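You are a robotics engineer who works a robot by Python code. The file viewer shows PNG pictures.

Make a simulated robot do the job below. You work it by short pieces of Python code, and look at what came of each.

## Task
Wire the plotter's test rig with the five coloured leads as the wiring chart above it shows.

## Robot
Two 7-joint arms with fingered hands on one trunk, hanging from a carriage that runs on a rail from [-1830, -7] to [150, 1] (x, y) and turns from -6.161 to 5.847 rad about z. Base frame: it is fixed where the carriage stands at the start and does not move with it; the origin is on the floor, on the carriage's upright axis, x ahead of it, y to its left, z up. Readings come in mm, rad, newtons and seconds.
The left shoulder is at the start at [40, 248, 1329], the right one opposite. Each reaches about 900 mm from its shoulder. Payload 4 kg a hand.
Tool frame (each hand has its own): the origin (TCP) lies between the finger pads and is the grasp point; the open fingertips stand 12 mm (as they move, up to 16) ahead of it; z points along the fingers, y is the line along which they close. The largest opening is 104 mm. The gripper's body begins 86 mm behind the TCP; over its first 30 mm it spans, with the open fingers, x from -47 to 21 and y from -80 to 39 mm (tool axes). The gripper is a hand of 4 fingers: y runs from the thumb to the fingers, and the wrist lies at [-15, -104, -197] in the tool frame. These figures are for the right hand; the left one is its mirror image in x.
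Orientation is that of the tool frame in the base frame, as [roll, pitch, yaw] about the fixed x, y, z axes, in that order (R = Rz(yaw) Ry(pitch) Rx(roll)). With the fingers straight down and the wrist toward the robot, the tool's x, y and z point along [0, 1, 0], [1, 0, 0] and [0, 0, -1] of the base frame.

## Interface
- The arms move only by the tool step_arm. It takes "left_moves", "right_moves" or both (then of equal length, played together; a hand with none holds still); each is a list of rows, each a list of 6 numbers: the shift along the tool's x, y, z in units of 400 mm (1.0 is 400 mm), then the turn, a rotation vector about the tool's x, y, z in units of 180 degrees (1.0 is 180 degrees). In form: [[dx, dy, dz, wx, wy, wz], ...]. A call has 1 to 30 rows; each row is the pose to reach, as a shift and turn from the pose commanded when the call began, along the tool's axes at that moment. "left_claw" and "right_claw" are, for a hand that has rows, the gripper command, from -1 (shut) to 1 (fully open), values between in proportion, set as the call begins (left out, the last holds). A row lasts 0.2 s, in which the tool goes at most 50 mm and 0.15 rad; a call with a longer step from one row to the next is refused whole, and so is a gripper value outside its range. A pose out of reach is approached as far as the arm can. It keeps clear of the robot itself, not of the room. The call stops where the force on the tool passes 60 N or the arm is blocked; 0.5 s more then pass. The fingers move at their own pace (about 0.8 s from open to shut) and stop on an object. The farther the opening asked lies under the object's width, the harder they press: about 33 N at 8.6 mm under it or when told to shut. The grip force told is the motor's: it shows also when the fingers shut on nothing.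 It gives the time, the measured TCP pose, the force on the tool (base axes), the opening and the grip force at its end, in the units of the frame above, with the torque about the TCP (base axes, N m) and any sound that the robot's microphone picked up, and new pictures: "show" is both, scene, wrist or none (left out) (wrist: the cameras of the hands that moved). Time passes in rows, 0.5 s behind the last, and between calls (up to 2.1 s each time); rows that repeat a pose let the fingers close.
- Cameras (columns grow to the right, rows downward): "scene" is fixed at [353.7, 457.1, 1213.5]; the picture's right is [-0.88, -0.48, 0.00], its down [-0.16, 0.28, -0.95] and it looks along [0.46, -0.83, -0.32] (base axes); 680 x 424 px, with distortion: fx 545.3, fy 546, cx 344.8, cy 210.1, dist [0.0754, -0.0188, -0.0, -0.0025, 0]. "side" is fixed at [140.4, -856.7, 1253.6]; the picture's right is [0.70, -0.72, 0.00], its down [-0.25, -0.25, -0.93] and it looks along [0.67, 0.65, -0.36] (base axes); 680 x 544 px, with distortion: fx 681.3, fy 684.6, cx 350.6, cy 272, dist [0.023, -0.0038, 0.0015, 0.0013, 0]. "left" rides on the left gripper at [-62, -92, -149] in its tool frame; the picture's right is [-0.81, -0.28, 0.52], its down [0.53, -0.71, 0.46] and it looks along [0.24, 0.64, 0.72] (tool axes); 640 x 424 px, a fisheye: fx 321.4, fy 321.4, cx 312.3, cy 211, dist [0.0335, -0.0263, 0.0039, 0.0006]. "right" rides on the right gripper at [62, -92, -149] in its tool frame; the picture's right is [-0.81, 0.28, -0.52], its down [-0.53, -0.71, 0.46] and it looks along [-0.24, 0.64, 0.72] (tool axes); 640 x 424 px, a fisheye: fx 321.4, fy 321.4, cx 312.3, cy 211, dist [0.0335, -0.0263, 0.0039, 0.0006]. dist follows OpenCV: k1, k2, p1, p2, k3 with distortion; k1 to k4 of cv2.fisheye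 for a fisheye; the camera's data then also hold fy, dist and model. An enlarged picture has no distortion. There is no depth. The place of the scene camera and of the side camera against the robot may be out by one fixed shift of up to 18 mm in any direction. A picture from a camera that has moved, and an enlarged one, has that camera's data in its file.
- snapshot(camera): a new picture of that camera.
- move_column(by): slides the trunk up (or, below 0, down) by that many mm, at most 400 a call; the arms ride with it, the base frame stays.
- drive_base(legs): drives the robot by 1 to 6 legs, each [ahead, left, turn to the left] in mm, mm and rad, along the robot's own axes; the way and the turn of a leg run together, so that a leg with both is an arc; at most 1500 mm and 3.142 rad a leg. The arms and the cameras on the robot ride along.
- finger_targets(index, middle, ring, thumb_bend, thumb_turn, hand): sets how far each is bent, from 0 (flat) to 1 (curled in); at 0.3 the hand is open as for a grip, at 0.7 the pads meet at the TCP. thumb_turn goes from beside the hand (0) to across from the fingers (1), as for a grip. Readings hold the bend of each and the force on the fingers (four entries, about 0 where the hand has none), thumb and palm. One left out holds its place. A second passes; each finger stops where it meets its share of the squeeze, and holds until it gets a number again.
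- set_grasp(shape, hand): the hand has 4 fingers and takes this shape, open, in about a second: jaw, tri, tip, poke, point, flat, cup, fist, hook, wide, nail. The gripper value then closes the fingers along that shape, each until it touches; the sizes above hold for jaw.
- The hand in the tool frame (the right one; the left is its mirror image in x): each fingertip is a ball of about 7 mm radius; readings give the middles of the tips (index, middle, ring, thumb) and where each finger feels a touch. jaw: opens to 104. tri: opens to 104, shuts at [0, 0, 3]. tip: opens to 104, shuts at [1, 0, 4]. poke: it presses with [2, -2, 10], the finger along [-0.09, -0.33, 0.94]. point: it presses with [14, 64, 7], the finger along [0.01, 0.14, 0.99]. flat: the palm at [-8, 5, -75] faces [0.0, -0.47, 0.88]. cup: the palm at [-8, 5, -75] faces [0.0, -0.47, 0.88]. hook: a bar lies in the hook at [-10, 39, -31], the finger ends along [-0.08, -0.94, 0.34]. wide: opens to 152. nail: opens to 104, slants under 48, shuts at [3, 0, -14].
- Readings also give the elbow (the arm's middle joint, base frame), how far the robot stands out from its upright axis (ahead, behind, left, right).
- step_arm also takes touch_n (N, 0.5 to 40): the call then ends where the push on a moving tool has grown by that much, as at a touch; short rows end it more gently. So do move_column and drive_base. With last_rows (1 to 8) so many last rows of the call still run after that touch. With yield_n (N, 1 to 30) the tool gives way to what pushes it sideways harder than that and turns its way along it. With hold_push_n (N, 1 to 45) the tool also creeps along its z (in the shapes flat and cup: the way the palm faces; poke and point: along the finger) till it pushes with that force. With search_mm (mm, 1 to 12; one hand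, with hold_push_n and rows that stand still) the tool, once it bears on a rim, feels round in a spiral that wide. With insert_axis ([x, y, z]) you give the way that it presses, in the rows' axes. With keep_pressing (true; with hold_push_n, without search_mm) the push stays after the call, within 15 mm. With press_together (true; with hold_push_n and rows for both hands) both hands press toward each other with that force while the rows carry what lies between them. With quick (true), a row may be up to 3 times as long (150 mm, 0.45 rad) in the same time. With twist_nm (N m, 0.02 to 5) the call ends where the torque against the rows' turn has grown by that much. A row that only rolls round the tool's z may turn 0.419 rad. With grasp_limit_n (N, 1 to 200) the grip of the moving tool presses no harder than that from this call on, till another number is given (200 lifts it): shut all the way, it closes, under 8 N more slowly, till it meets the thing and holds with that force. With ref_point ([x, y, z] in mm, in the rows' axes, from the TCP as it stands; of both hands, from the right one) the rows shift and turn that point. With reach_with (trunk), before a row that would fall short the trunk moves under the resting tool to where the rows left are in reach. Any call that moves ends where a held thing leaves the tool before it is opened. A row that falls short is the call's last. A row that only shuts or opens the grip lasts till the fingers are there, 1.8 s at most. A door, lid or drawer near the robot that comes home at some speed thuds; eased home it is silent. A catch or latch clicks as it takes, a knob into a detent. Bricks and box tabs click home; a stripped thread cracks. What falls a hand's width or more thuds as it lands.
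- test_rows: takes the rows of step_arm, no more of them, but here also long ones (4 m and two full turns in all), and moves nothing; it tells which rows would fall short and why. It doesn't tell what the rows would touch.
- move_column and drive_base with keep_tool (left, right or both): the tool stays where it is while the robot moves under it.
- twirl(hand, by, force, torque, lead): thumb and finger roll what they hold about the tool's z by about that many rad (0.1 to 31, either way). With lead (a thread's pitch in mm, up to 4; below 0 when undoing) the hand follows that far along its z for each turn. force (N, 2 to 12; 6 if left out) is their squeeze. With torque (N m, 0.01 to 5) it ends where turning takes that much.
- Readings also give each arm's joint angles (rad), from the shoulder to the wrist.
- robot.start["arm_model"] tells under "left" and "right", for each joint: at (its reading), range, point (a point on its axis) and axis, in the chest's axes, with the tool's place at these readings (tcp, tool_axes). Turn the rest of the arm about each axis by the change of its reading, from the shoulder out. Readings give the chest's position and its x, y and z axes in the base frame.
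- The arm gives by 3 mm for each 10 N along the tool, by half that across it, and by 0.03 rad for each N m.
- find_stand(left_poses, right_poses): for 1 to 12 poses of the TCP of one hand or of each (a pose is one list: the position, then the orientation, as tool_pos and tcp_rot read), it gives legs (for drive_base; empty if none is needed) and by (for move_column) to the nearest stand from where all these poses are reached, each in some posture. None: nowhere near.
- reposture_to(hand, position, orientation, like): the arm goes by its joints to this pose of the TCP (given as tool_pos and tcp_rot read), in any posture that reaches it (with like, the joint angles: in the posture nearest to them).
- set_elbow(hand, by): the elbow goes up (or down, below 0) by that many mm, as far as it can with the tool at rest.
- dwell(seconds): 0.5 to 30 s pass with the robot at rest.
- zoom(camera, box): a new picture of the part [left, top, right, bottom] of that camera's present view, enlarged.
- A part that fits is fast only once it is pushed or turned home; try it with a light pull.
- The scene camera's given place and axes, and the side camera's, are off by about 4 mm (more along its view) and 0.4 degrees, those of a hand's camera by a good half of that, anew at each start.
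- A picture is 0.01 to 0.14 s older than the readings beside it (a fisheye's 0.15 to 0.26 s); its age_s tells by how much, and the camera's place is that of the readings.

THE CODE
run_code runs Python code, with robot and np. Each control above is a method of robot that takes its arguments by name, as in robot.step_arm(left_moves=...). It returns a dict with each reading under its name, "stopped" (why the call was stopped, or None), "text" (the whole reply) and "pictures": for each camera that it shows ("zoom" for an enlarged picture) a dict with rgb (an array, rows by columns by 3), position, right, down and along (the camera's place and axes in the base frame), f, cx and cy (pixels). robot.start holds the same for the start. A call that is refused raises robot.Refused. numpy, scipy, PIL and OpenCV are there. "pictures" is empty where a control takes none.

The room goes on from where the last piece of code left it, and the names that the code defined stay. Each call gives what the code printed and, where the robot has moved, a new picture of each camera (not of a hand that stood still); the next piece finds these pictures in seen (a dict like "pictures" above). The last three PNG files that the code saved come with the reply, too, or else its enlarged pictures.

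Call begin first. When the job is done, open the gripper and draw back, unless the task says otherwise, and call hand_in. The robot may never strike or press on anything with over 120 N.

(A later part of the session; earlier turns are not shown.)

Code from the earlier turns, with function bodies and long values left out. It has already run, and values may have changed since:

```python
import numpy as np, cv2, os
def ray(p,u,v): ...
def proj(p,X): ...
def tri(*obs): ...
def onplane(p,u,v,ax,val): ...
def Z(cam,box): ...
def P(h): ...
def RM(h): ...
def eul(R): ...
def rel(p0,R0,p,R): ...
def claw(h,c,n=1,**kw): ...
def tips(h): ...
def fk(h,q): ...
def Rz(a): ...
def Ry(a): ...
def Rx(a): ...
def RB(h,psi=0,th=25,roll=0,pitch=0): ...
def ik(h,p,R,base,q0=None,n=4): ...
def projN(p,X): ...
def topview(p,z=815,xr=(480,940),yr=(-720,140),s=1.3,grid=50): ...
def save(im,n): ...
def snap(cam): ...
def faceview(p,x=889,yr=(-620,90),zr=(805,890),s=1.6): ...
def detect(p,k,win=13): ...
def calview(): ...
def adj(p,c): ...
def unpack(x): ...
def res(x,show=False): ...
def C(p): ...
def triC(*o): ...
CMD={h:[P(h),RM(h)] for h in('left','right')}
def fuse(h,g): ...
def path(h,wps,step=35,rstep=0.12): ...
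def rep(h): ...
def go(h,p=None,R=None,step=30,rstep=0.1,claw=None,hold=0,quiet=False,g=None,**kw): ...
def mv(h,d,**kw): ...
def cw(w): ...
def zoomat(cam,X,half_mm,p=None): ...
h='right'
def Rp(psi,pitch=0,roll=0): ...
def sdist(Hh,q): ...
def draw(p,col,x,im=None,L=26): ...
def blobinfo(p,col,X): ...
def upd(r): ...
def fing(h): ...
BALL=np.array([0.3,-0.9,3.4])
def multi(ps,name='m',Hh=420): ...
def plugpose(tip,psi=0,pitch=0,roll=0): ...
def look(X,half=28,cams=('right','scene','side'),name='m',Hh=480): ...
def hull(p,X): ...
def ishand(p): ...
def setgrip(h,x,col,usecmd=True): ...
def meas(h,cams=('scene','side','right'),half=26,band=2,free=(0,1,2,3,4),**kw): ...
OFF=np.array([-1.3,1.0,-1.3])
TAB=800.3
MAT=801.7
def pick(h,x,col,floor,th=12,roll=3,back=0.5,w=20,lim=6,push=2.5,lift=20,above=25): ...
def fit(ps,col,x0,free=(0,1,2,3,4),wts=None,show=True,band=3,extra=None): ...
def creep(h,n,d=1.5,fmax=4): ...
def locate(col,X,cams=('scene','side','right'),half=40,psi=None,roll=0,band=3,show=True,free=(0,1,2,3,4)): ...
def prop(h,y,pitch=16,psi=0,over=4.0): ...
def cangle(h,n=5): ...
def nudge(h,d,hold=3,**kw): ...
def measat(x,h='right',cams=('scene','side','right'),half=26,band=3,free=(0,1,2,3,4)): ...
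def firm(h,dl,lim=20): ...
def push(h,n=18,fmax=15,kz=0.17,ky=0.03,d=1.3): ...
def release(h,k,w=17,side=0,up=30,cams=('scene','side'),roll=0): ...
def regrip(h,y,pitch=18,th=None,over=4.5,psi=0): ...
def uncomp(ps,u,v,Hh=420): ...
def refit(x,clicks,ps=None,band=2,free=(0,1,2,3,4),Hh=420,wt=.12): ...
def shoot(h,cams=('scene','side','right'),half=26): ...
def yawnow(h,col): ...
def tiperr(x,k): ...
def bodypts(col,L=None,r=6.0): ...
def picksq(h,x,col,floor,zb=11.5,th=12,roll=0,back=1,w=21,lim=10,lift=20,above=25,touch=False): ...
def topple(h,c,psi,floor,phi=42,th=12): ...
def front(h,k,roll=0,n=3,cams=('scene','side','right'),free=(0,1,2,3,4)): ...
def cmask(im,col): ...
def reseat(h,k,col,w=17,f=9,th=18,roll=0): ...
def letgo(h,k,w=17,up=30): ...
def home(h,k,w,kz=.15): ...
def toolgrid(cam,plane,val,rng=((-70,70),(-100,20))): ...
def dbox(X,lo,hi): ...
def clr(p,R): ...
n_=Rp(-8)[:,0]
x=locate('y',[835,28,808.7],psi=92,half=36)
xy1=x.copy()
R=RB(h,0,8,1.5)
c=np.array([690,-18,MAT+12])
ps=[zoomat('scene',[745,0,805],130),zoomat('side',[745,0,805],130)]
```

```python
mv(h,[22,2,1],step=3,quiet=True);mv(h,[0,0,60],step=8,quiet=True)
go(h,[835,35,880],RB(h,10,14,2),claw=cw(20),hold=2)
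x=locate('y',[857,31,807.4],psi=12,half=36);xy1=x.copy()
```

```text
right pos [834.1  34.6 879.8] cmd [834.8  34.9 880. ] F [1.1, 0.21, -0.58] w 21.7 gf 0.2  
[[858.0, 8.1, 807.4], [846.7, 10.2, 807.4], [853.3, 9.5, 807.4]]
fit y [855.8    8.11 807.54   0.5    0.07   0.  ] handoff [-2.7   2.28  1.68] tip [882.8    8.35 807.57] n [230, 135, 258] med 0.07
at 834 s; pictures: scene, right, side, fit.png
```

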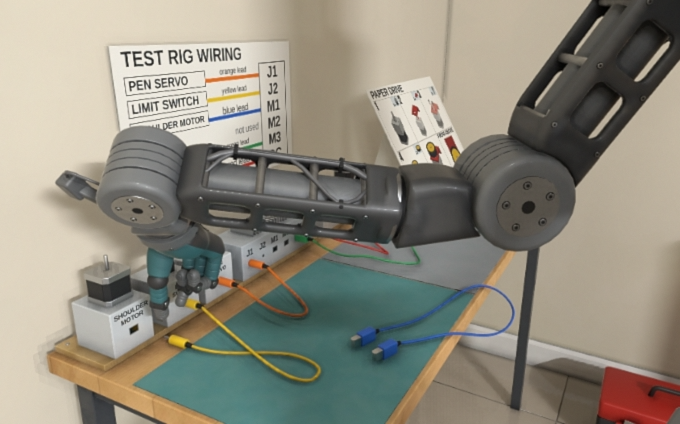

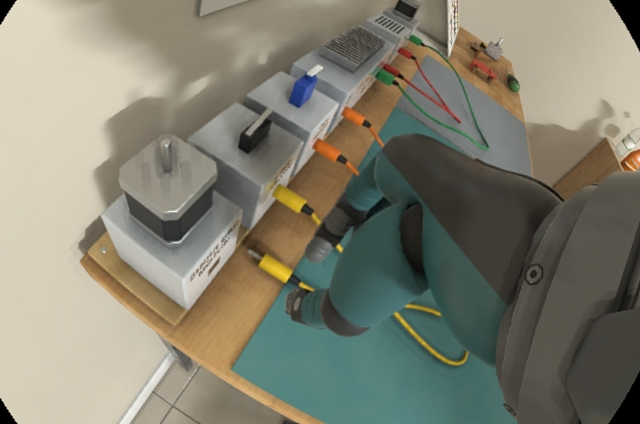

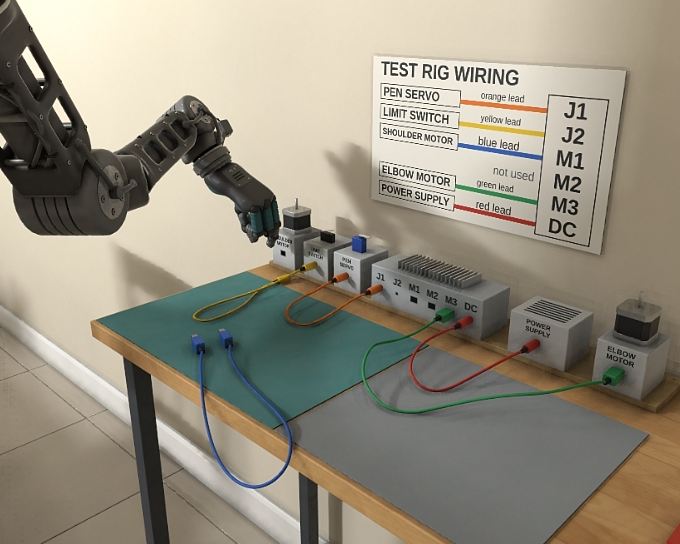

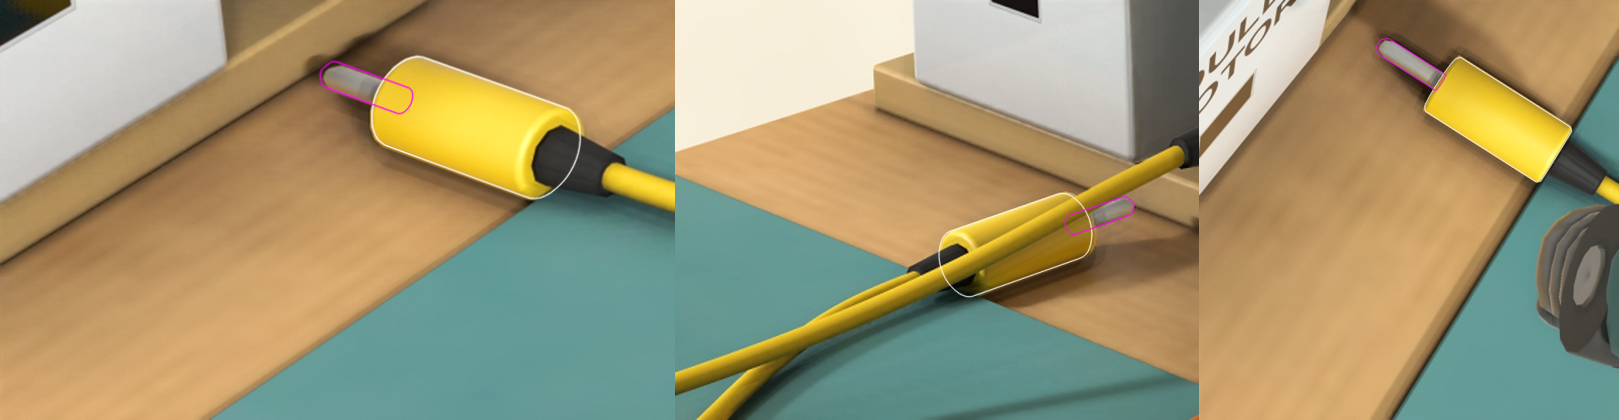

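```python
R=RB(h,0,12,3)
go(h,[852,40,845],R,claw=cw(80),step=10,hold=4);T=tips(h);print(T)
idx=T[0];c=np.array([852.5,-8.5,TAB+12])
r=go(h,c-R@idx+[0,0,3],R,step=4,touch_n=2,hold=1)
r=mv(h,[0,0,-9],step=.7,touch_n=1.5,hold=1);fing(h)
mv(h,[0,0,.7],quiet=True)
r=mv(h,[0,34,0],step=1.5,touch_n=3,hold=2);fing(h)
mv(h,[0,-4,1],step=2,quiet=True);mv(h,[-10,0,55],step=8,hold=2,quiet=True)
x=locate('y',[856,38,807.4],psi=10,half=40);xy1=x.copy()
```

```text
right pos [852.4  41.  843.8] cmd [852.1  40.2 844.7] F [0.09, -0.37, -0.15] w 80.3 gf 0.0  
[[ -0.3  47.8   4.1]
 [ -8.5  -4.  -46.8]
 [-24.6  -6.5 -55.1]
 [  0.1 -48.2   2.8]]
right pos [851.2  37.9 820.4] cmd [851.9  39.  821.9] F [0.5, -0.8, 0.3] w 80.3 gf 0.1  
right pos [852.9  38.6 813.4] cmd [851.9  39.  813.4] F [-0.4, -0.1, 0.1] w 80.4 gf 0.1 STOP: stopped in row 13 (right hand): the force on the tool changed by as much as was asked; the commanded pose now lies on the row's line, as far along as the tool got 
 tips [[-0.3, 47.8, 4.1], [0.1, -48.2, 2.8]] touch None [0.1, 0.0, 0.1, 0.0, 0.0, 0.0] [0.38, 0.93, 0.95, 0.4, 0.99]
right pos [850.6  72.7 815.6] cmd [851.6  72.9 814.5] F [0.34, -0.38, -0.02] w 80.4 gf 0.1  
 tips [[-0.3, 47.8, 4.1], [0.1, -48.2, 2.8]] touch None [0.2, 0.0, 0.0, 0.0, 0.0, 0.0] [0.38, 0.93, 0.95, 0.4, 0.99]
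[[858.0, 33.5, 807.4], [859.4, 41.1, 807.4], [855.1, 35.2, 807.4]]
fit y [854.18  34.4  808.51  -0.07  -4.37   0.  ] handoff [1.11 2.53 2.29] tip [881.1   34.37 806.45] n [214, 133, 268] med 0.09
at 850 s; pictures: scene, right, side, fit.png
```

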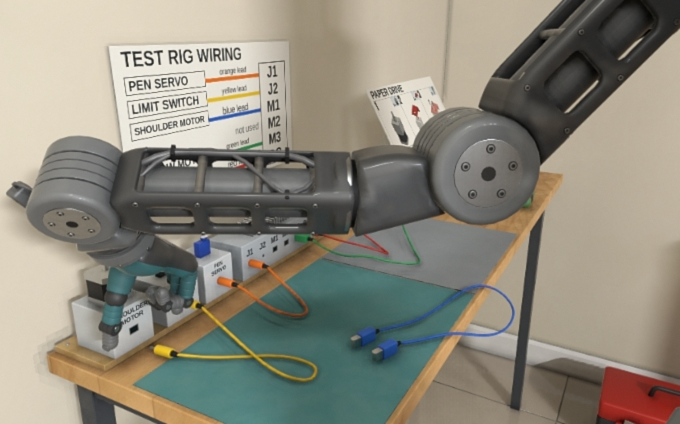

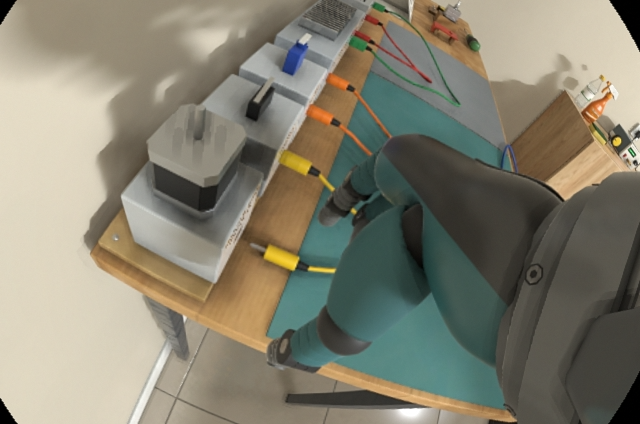

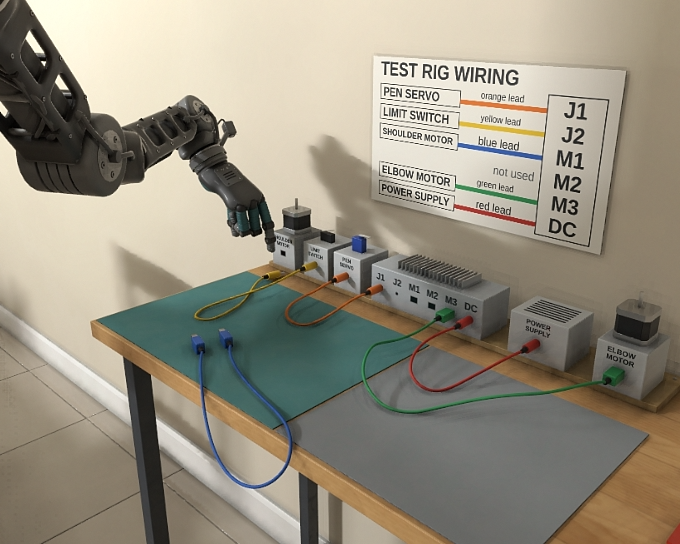

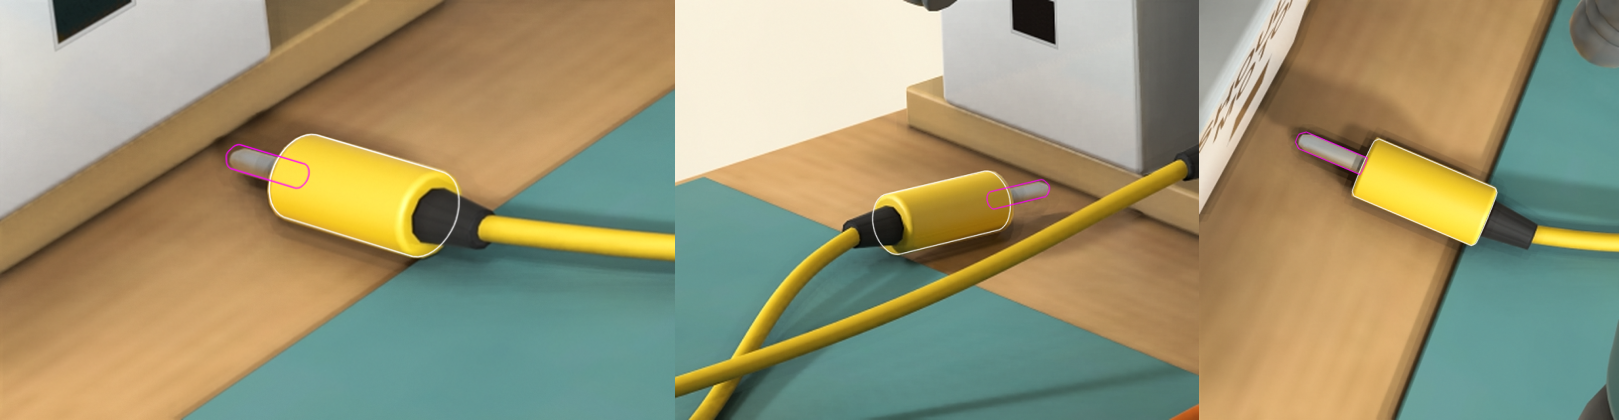

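```python
ok=pick(h,xy1,'y',TAB,roll=2,lift=0);print(ok)
cangle(h,3)
r=mv(h,[-3,0,12],step=2,hold=1);cangle(h,2)
x=meas(h,band=3)
```

```text
right pos [852.   34.9 816.1] cmd [851.4  34.4 816. ] F [0.2, -0.2, 0.1] w 21.5 gf 0.0  
right pos [851.5  34.8 812.2] cmd [851.4  34.4 812.2] F [-0.4, -0.3, 1.0] w 21.5 gf 0.0 STOP: stopped in row 8 (right hand): the force on the tool changed by as much as was asked; the commanded pose now lies on the row's line, as far along as the tool got 
 tips [[0.3, 17.3, 4.3], [0.6, -18.8, 3.7]] touch [[-4.4, 17.2, 11.4], None, None, None] [0.4, 0.1, 0.1, 0.1, 0.0, 0.0] [0.62, 0.93, 0.95, 0.62, 1.0]
right pos [851.8  34.9 811.9] cmd [851.8  34.9 811.9] F [-0.52, 0.16, 2.69] w 7.2 gf 6.0  
 tips [[0.9, 10.8, 4.3], [0.5, -11.1, 2.9]] touch [[-0.2, 7.2, 5.8], None, None, [-0.4, -5.8, 3.6]] [7.5, 0.1, 0.0, 0.1, 6.1, 0.0] [0.66, 1.0, 1.0, 0.67, 1.0]
True
 touch [[-0.2, 7.0, 5.5], [-0.2, -5.8, 4.0]] tips [[0.9, 10.8, 4.3], [0.5, -11.1, 2.9]] ang [18. 11.] w 7.2 N 7.4
right pos [847.2  34.8 823.4] cmd [848.8  34.9 823.9] F [0.0, -0.3, 0.4] w 7.1 gf 6.0  
 touch [[0.2, 7.0, 4.8], [0.0, -6.0, 4.4]] tips [[0.9, 10.8, 4.3], [0.5, -11.1, 2.9]] ang [ 7. 16.] w 7.1 N 5.3
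fit y [850.11  33.24 818.61   0.8   -5.46  -0.  ] handoff [ 1.5   0.78 -1.25] tip [876.99  33.61 816.04] n [137, 106, 269] med 0.1
at 862 s; pictures: scene, right, side, fit.png
```

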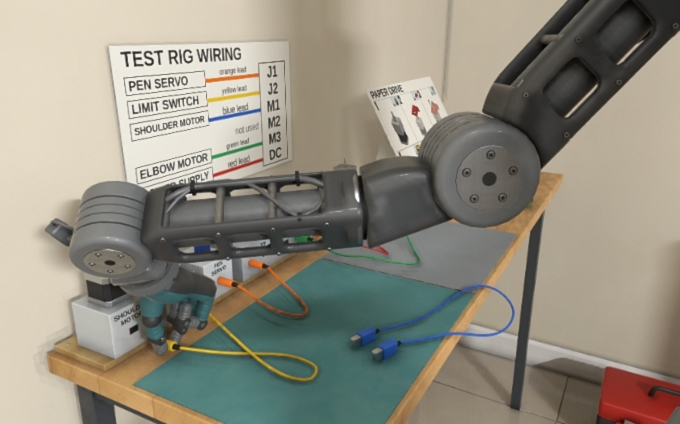

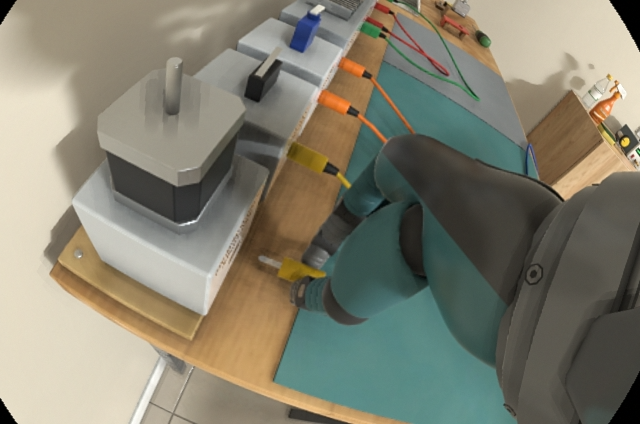

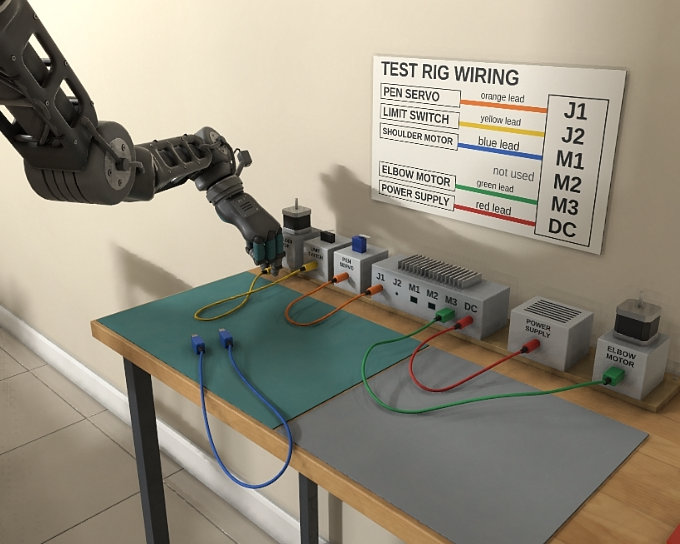

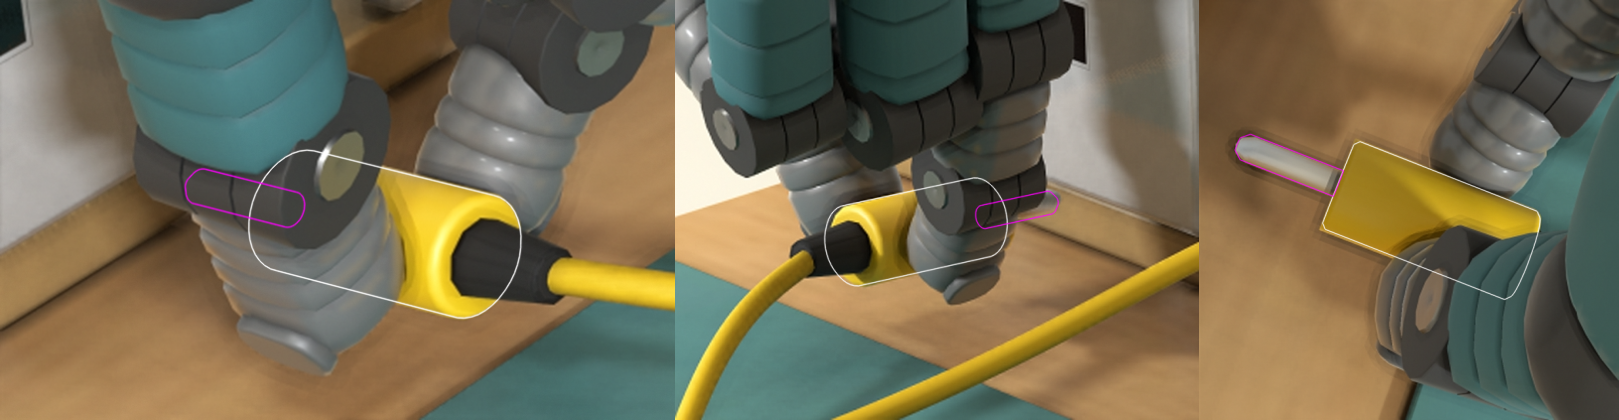

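```python
setgrip(h,x,'y')
mv(h,[-8,20,14],step=5,quiet=True)
res=regrip(h,88.5,pitch=22,th=34,over=3)
print(res)
```

```text
in hand: centre [0.2  1.85 5.39] tip [25.94  1.56 13.5 ] axis [ 0.95 -0.01  0.3 ]
right pos [877.   88.7 815.6] cmd [877.   89.8 817.1] F [0.0, 0.0, -0.2] w 8.3 gf 5.6  
 tips [[1.7, 11.4, 4.0], [-0.1, -12.1, 3.0]] touch [[1.1, 6.0, 5.2], None, None, [-0.3, -6.4, 3.6]] [5.2, 0.0, 0.0, 0.0, 5.3, 0.1] [0.67, 1.0, 1.0, 0.67, 1.0]
right pos [876.2  89.4 813.2] cmd [877.3  89.8 813.2] F [-0.5, -0.5, -0.5] w 16.1 gf 0.1 STOP: stopped in row 9 (right hand): the force on the tool changed by as much as was asked; the commanded pose now lies on the row's line, as far along as the tool got 
 tips [[0.6, 15.5, 4.2], [-0.3, -17.0, 3.6]] touch [None, None, None, [2.9, -10.6, 7.3]] [0.3, 0.0, 0.0, 0.0, 0.6, 0.1] [0.63, 0.93, 0.95, 0.64, 1.0]
fit y [879.18  91.57 808.74  31.27   8.29   0.  ] handoff [-0.9   1.23 -0.92] tip [902.01 105.44 812.63] n [201, 30, 356] med 0.14
plug-ball in plug axes [ 0.27  2.15 -3.22]
(array([879.18,  91.57, 808.74,  31.27,   8.29,   0.  ]), array([ 0.27,  2.15, -3.22]))
at 874 s; pictures: scene, right, side, fit.png
```

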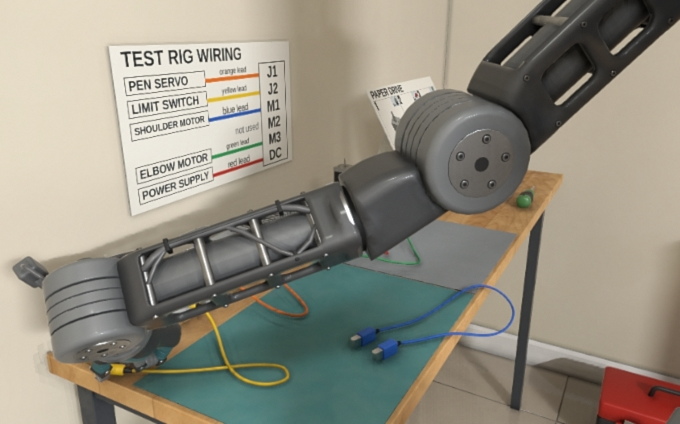

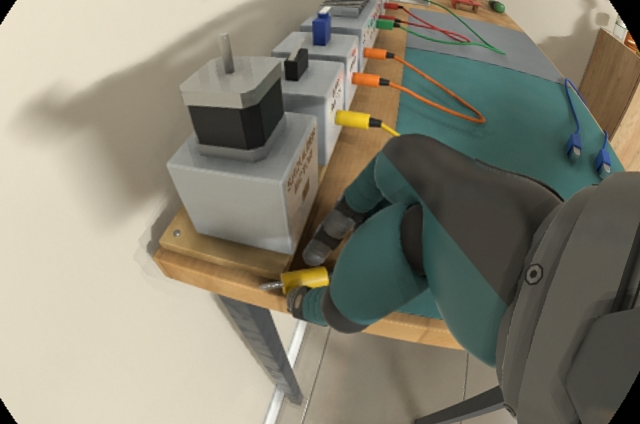

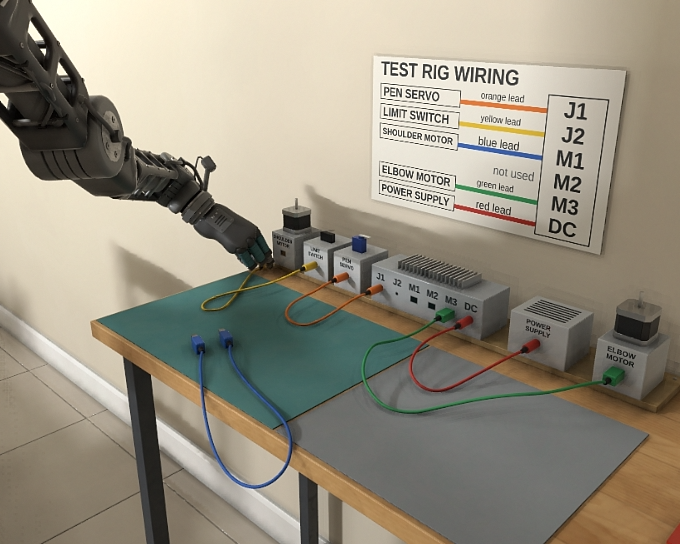

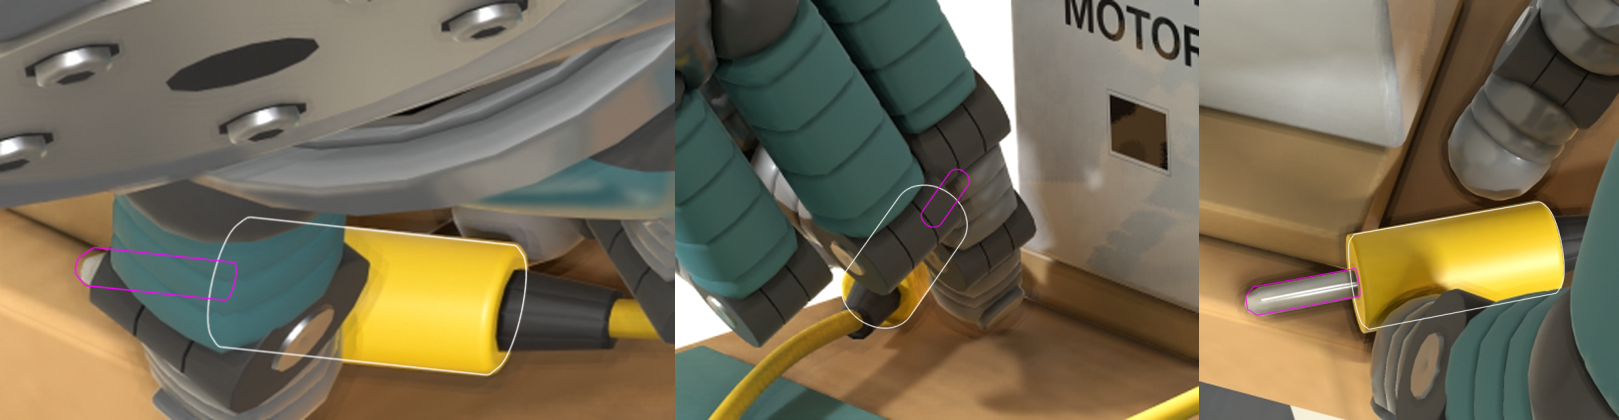

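```python
r=go(h,claw=-1,hold=7,grasp_limit_n=5);cangle(h,2)
x=measat(res[0],band=4)
```

```text
right pos [876.2  89.7 813.3] cmd [877.3  89.8 813.2] F [-0.38, 0.93, 0.12] w 8.2 gf 2.8  
 touch [[-1.6, 4.8, 3.9], [1.0, -9.8, 4.8]] tips [[0.7, 9.7, 3.9], [1.0, -14.6, 3.4]] ang [ 0. 17.] w 8.6 N 2.7
fit y [878.51  91.92 807.96  22.9    4.45   0.  ] handoff [-1.26  1.98 -0.27] tip [903.31 102.4  810.06] n [167, 27, 301] med 0.09
at 877 s; pictures: scene, right, side, fit.png
```

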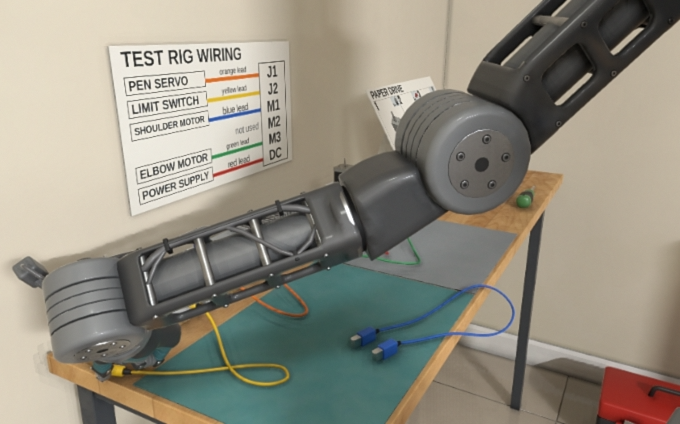

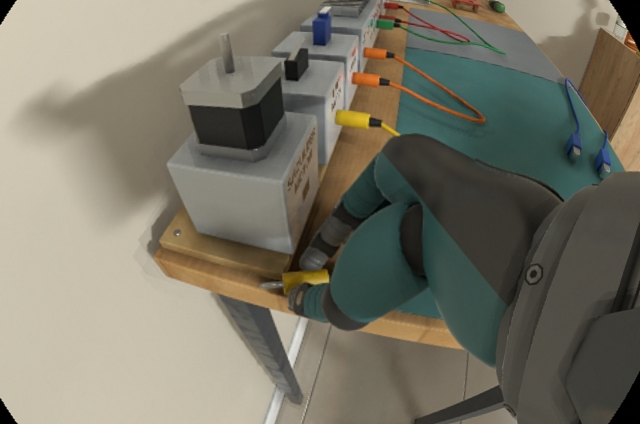

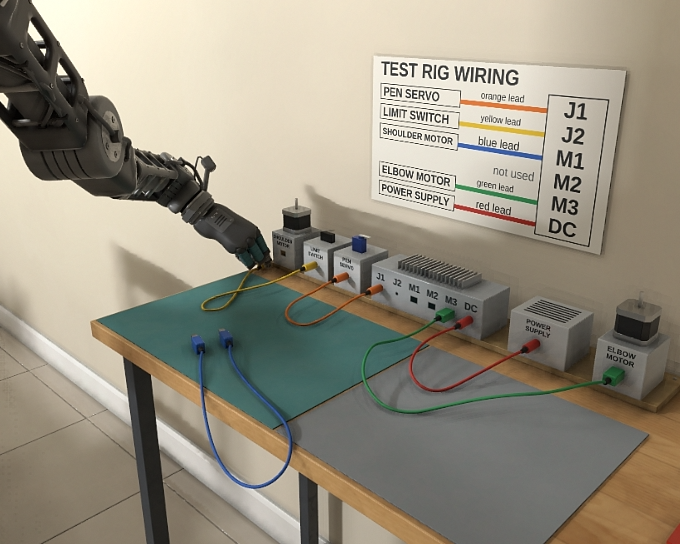

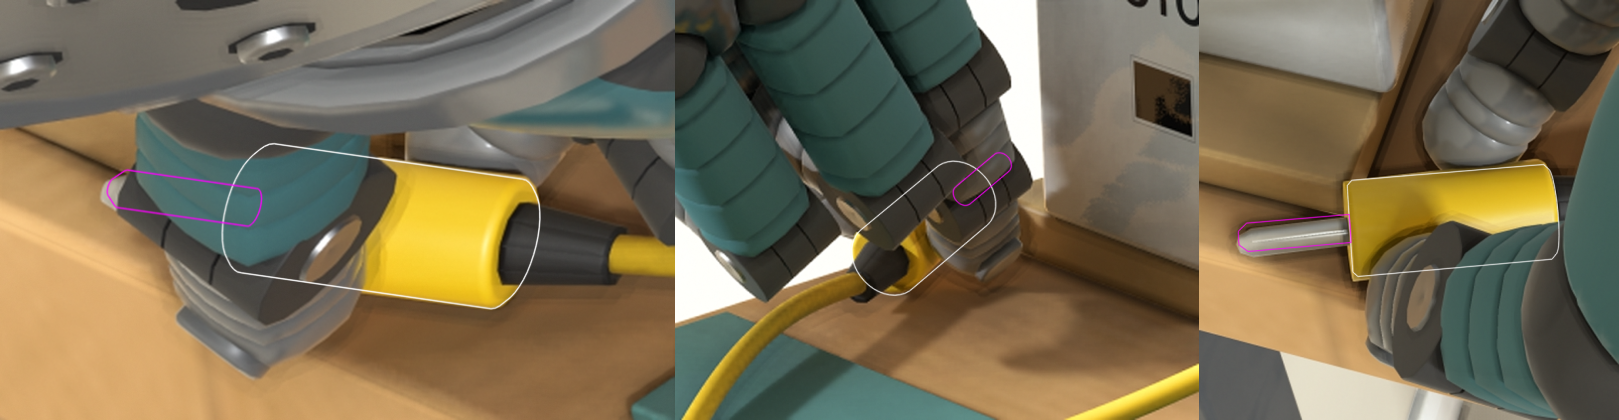

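```python
setgrip(h,x,'y')
mv(h,[-17,-4,1.5],step=1.5,touch_n=3,hold=2);cangle(h,1)
mv(h,[0,-35,1.5],step=2,hold=2);cangle(h,2)
x=meas(h,band=4)
```

```text
in hand: centre [-1.94 -1.94  5.07] tip [ 19.63 -12.47  17.43] axis [ 0.8  -0.39  0.46]
right pos [858.7  85.1 814.3] cmd [860.3  85.8 814.7] F [0.24, 0.2, 0.25] w 6.5 gf 5.2  
 touch [[-0.3, 4.1, 2.7], [1.1, -7.9, 5.1]] tips [[0.7, 9.7, 3.9], [1.2, -14.2, 2.7]] ang [-12.  21.] w 8.4 N 4.4
right pos [860.5  51.4 816.4] cmd [860.3  51.  816.2] F [-0.31, -0.09, -0.33] w 6.9 gf 4.8  
 touch [[-0.8, 3.8, 4.1], [0.0, -7.6, 4.8]] tips [[0.7, 9.7, 3.9], [0.1, -13.9, 3.3]] ang [ 2. 13.] w 6.9 N 4.2
fit y [861.03  51.95 811.13  12.33   6.01  -0.05] handoff [-0.49  1.9  -0.28] tip [887.26  57.68 813.96] n [142, 41, 265] med 0.08
at 886 s; pictures: scene, right, side, fit.png
```

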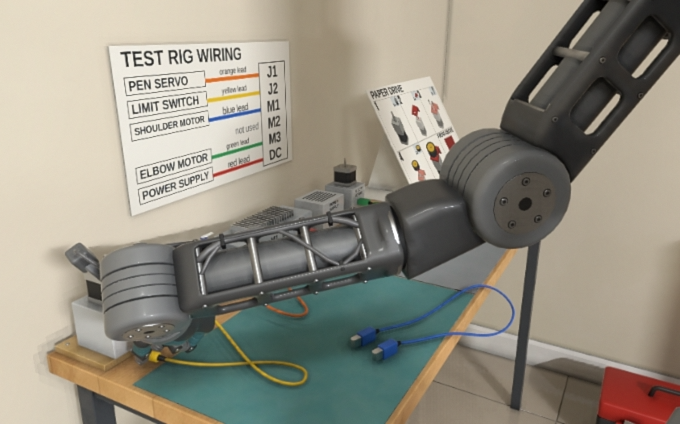

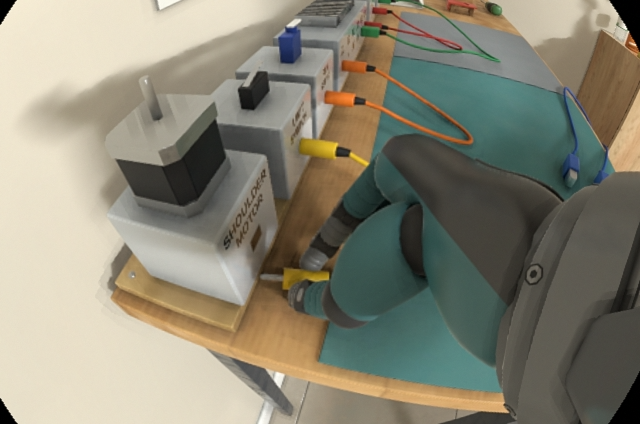

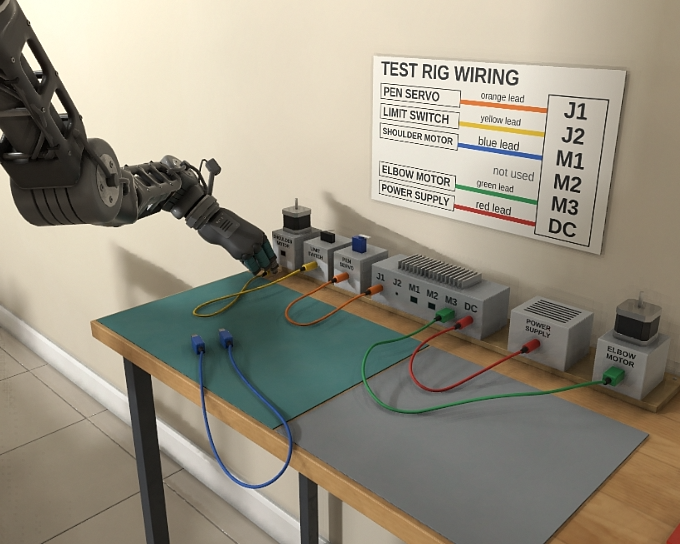

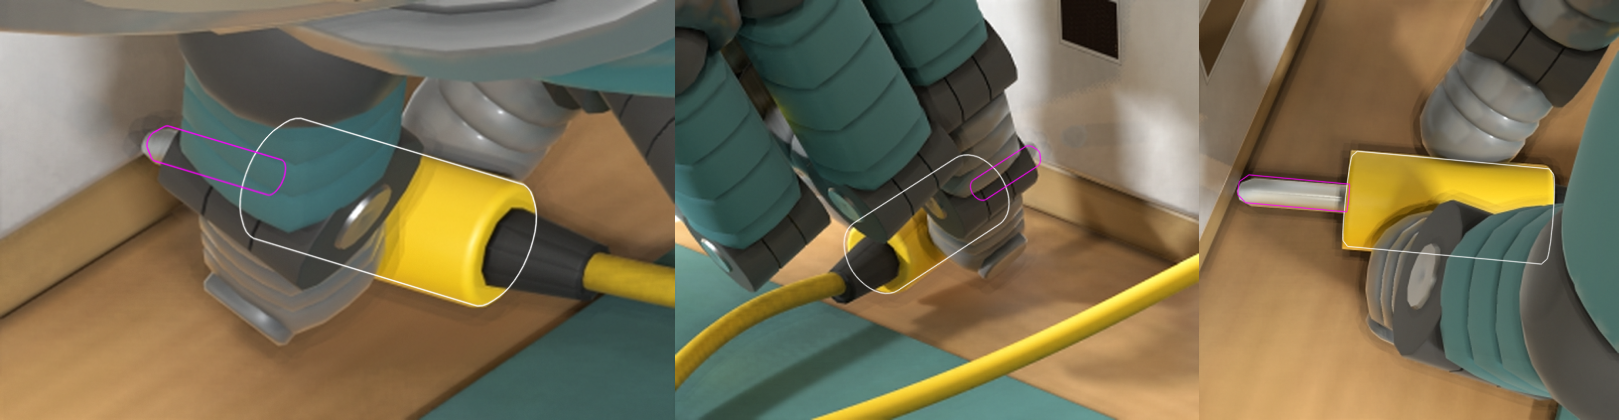

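```python
setgrip(h,x,'y')
mv(h,[-22,-5,10],step=3,quiet=True)
go(h,claw=-1,hold=10,grasp_limit_n=10);cangle(h,4)
p,R=CMD[h];go(h,p+[0,0,10],Rz(-6)@Ry(6)@R,hold=2,rstep=.04)
x=meas(h,band=3);setgrip(h,x,'y')
```

```text
in hand: centre [-2.31 -0.83  4.65] tip [20.91 -6.66 17.12] axis [ 0.86 -0.22  0.46]
right pos [838.1  46.8 825.6] cmd [838.3  46.  826.2] F [0.09, 0.01, -0.3] w 8.4 gf 9.4  
 touch [[-0.0, 4.0, 4.0], [0.2, -8.3, 5.3]] tips [[1.2, 8.2, 3.6], [-0.3, -12.4, 3.1]] ang [ 5. 28.] w 8.4 N 8.3
right pos [838.2  45.4 835.9] cmd [838.3  46.  836.2] F [0.13, -0.43, -0.27] w 8.9 gf 9.7  
fit y [838.44  46.49 830.91   5.67   2.38   1.23] handoff [ 0.1   2.36 -1.43] tip [865.28  49.15 832.03] n [160, 110, 250] med 0.11
in hand: centre [-2.48 -0.37  4.74] tip [21.28 -5.95 16.3 ] axis [ 0.88 -0.21  0.43]
at 894 s; pictures: scene, right, side, fit.png
```

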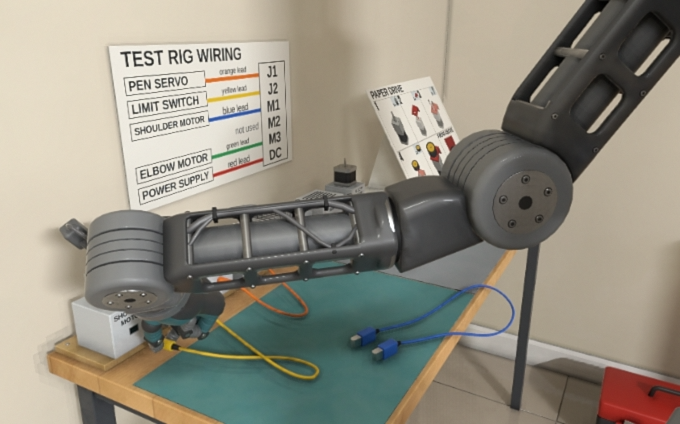

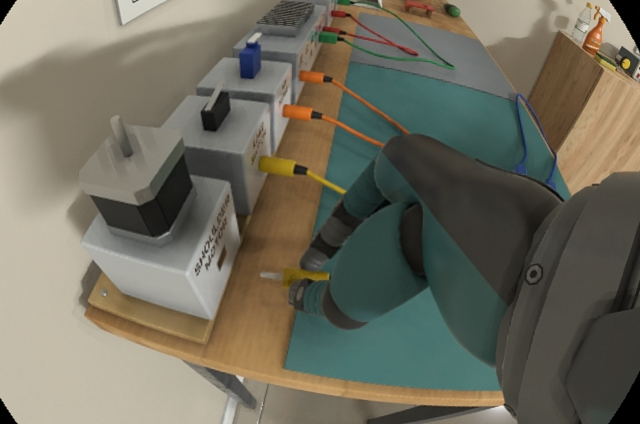

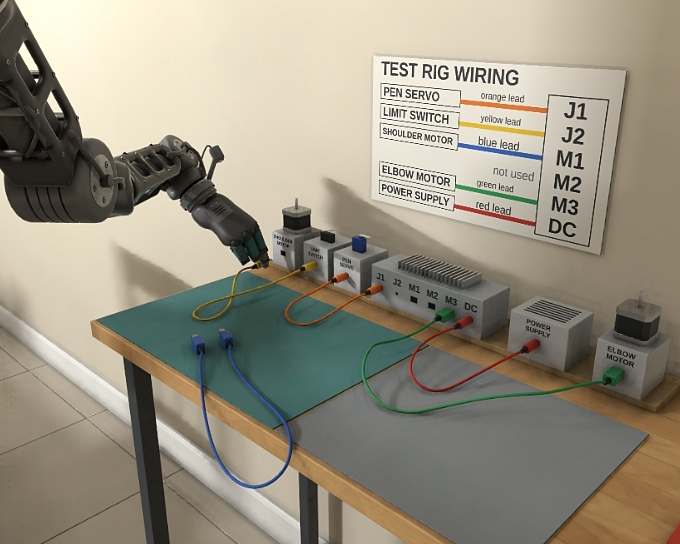

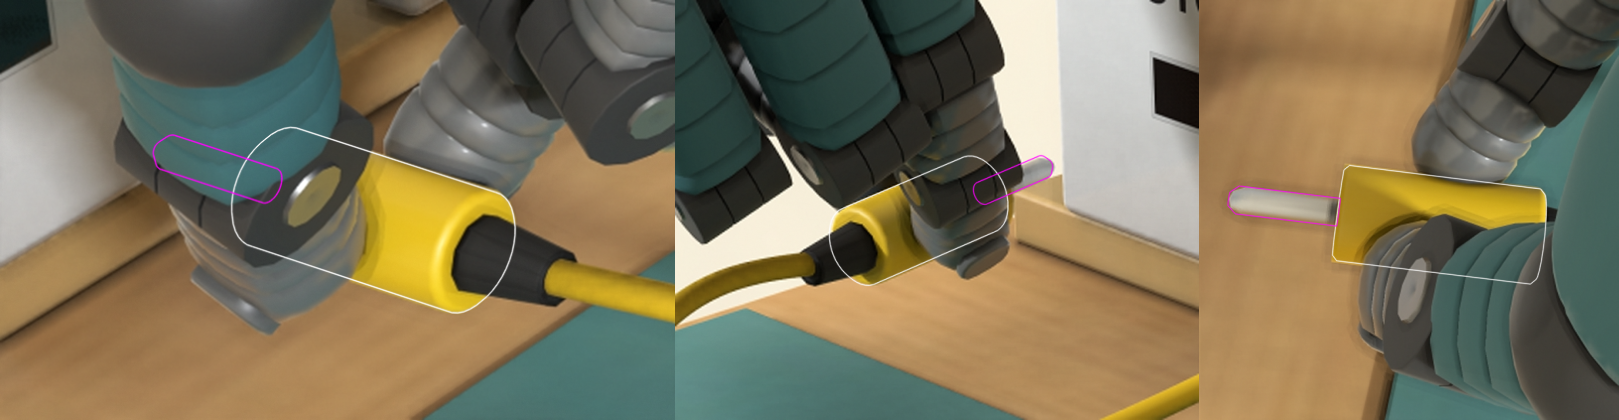

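```python
p,R=plugpose([880.5,42,807.2+8],0,-3,0)
go(h,p,R,step=4,rstep=.04,hold=1,quiet=True)
r=mv(h,[0,0,-11],step=.7,touch_n=1.5,hold=1);fing(h)
claw(h,cw(17),5,grasp_limit_n=200);rep(h)
mv(h,[0,0,30],step=3,hold=2,quiet=True)
x=locate('y',[854,42,808.3],psi=0,half=34);xy1=x.copy()
```

```text
right pos [855.2  41.8 812.7] cmd [853.9  41.6 812.7] F [-0.6, 0.5, 0.9] w 8.9 gf 9.9 STOP: stopped in row 15 (right hand): the force on the tool changed by as much as was asked; the commanded pose now lies on the row's line, as far along as the tool got 
 tips [[1.2, 8.2, 3.6], [0.8, -13.0, 1.9]] touch [[0.4, 3.4, 3.8], None, None, [0.7, -7.6, 5.3]] [9.0, 0.0, 0.0, 0.0, 8.3, 0.0] [0.69, 1.0, 1.0, 0.65, 1.0]
right pos [853.7  40.7 812.3] cmd [853.9  41.6 812.7] F [-0.18, 0.02, 0.1] w 18.1 gf 0.1  
[[857.2, 44.6, 808.3], [861.9, 50.0, 808.3], [865.8, 48.1, 808.3]]
fit y [856.76  43.34 807.37   9.38   0.33   0.  ] handoff [-0.89  3.06  0.55] tip [883.4   47.74 807.53] n [269, 120, 127] med 0.09
at 904 s; pictures: scene, right, side, fit.png
```

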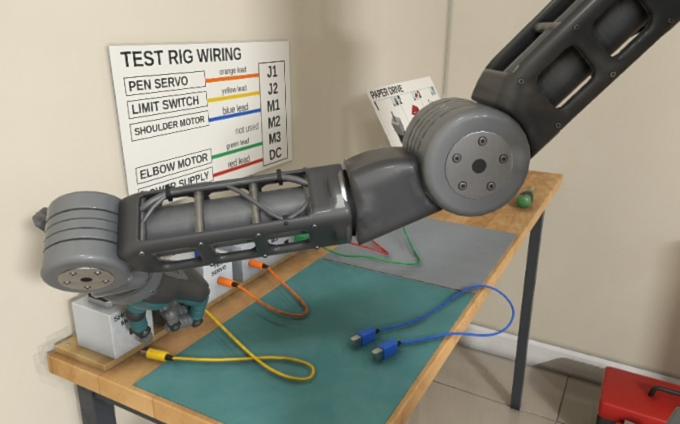

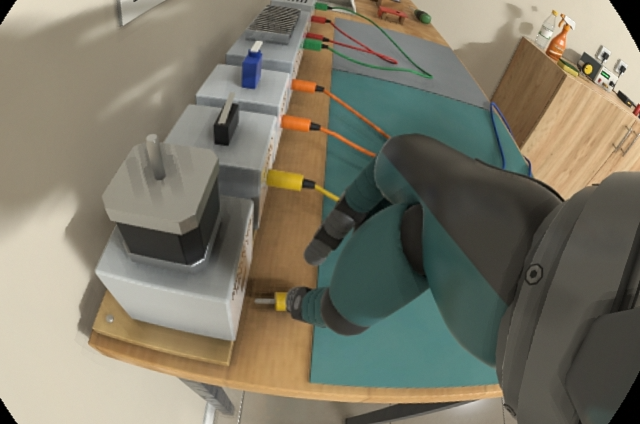

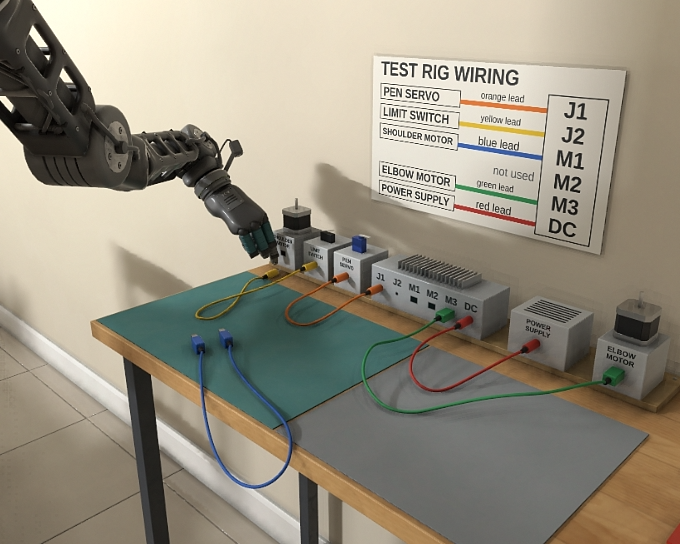

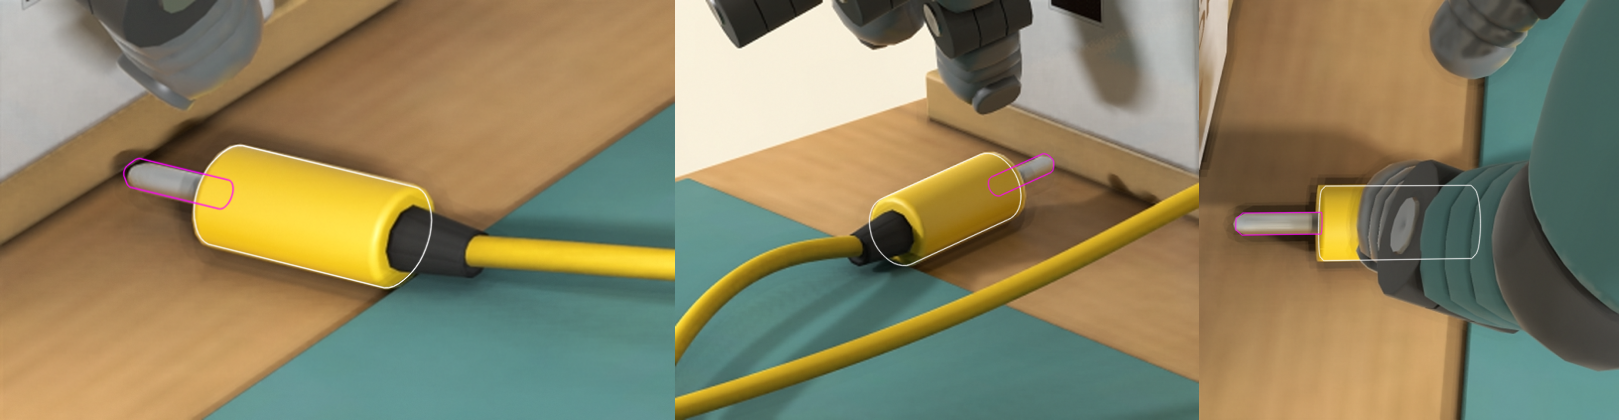

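```python
ok=pick(h,xy1,'y',TAB,th=5,roll=2,lift=0,back=0.5,w=19);print(ok)
cangle(h,2)
mv(h,[0,0,4],step=1.5,quiet=True)
p,R=CMD[h];ball=p+R@BALL;R=RB(h,3,3,2)
go(h,ball+[-5.5,0,0]-R@BALL,R,step=1.5,rstep=.04,hold=1,quiet=True)
r=mv(h,[0,0,-6],step=.6,touch_n=1.2,hold=1);fing(h)
claw(h,cw(15),5);rep(h)
r=mv(h,[0,0,-4],step=.6,touch_n=1.5,hold=1);fing(h)
x=measat(np.r_[851,42,808.3,3,-3,0],band=3.5)
print(Rp(*x[3:]).T@(x[:3]+OFF-P(h)-RM(h)@BALL))
```

```text
right pos [855.1  42.4 816.7] cmd [854.5  43.2 816.1] F [0.1, -0.3, 0.9] w 16.5 gf 0.0  
right pos [854.2  42.7 812.8] cmd [854.5  43.2 812.8] F [0.8, -0.6, 0.9] w 17.8 gf 0.0 STOP: stopped in row 7 (right hand): the force on the tool changed by as much as was asked; the commanded pose now lies on the row's line, as far along as the tool got 
 tips [[0.0, 17.1, 4.6], [0.7, -17.7, 4.3]] touch [[3.0, 19.6, 12.6], None, None, None] [0.9, 0.0, 0.0, 0.0, 0.0, 0.0] [0.62, 0.93, 0.95, 0.64, 1.0]
right pos [854.7  42.6 812.7] cmd [854.7  42.6 812.7] F [-0.47, -0.36, 2.69] w 4.9 gf 5.7  
 tips [[1.0, 10.6, 3.2], [0.0, -11.4, 2.9]] touch [[1.3, 6.7, 7.6], None, None, [0.0, -5.9, 5.3]] [7.8, 0.0, 0.0, 0.0, 6.5, 0.0] [0.66, 1.0, 1.0, 0.68, 1.0]
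True
 touch [[1.0, 7.2, 6.9], [-0.1, -6.0, 5.7]] tips [[1.0, 10.6, 3.2], [0.0, -11.4, 2.9]] ang [47. 27.] w 4.9 N 7.8
right pos [848.6  41.7 814. ] cmd [849.2  42.7 814. ] F [0.3, 0.3, 1.0] w 5.1 gf 5.9 STOP: stopped in row 5 (right hand): the force on the tool changed by as much as was asked; the commanded pose now lies on the row's line, as far along as the tool got 
 tips [[1.1, 10.3, 4.4], [0.0, -11.4, 2.9]] touch [[1.7, 5.6, 5.2], None, None, [0.0, -5.8, 5.2]] [5.8, 0.1, 0.0, 0.0, 5.9, 0.0] [0.66, 1.0, 1.0, 0.68, 1.0]
right pos [848.5  41.8 813.9] cmd [849.2  42.7 814. ] F [-0.13, -0.12, 0.19] w 16.0 gf 0.2  
right pos [847.7  42.4 813.4] cmd [849.2  42.7 813.4] F [-0.5, 0.2, 0.7] w 19.3 gf 0.1 STOP: stopped in row 5 (right hand): the force on the tool changed by as much as was asked; the commanded pose now lies on the row's line, as far along as the tool got 
 tips [[0.4, 15.0, 4.5], [0.0, -16.1, 1.3]] touch None [0.0, 0.0, 0.0, 0.0, 0.0, 0.0] [0.63, 0.93, 0.95, 0.62, 1.0]
fit y [850.92  43.56 808.94  10.37  -3.29   0.  ] handoff [ 0.74  1.49 -1.25] tip [877.43  48.41 807.39] n [170, 113, 296] med 0.08
[ 1.79  0.84 -2.32]
at 919 s; pictures: scene, right, side, fit.png
```

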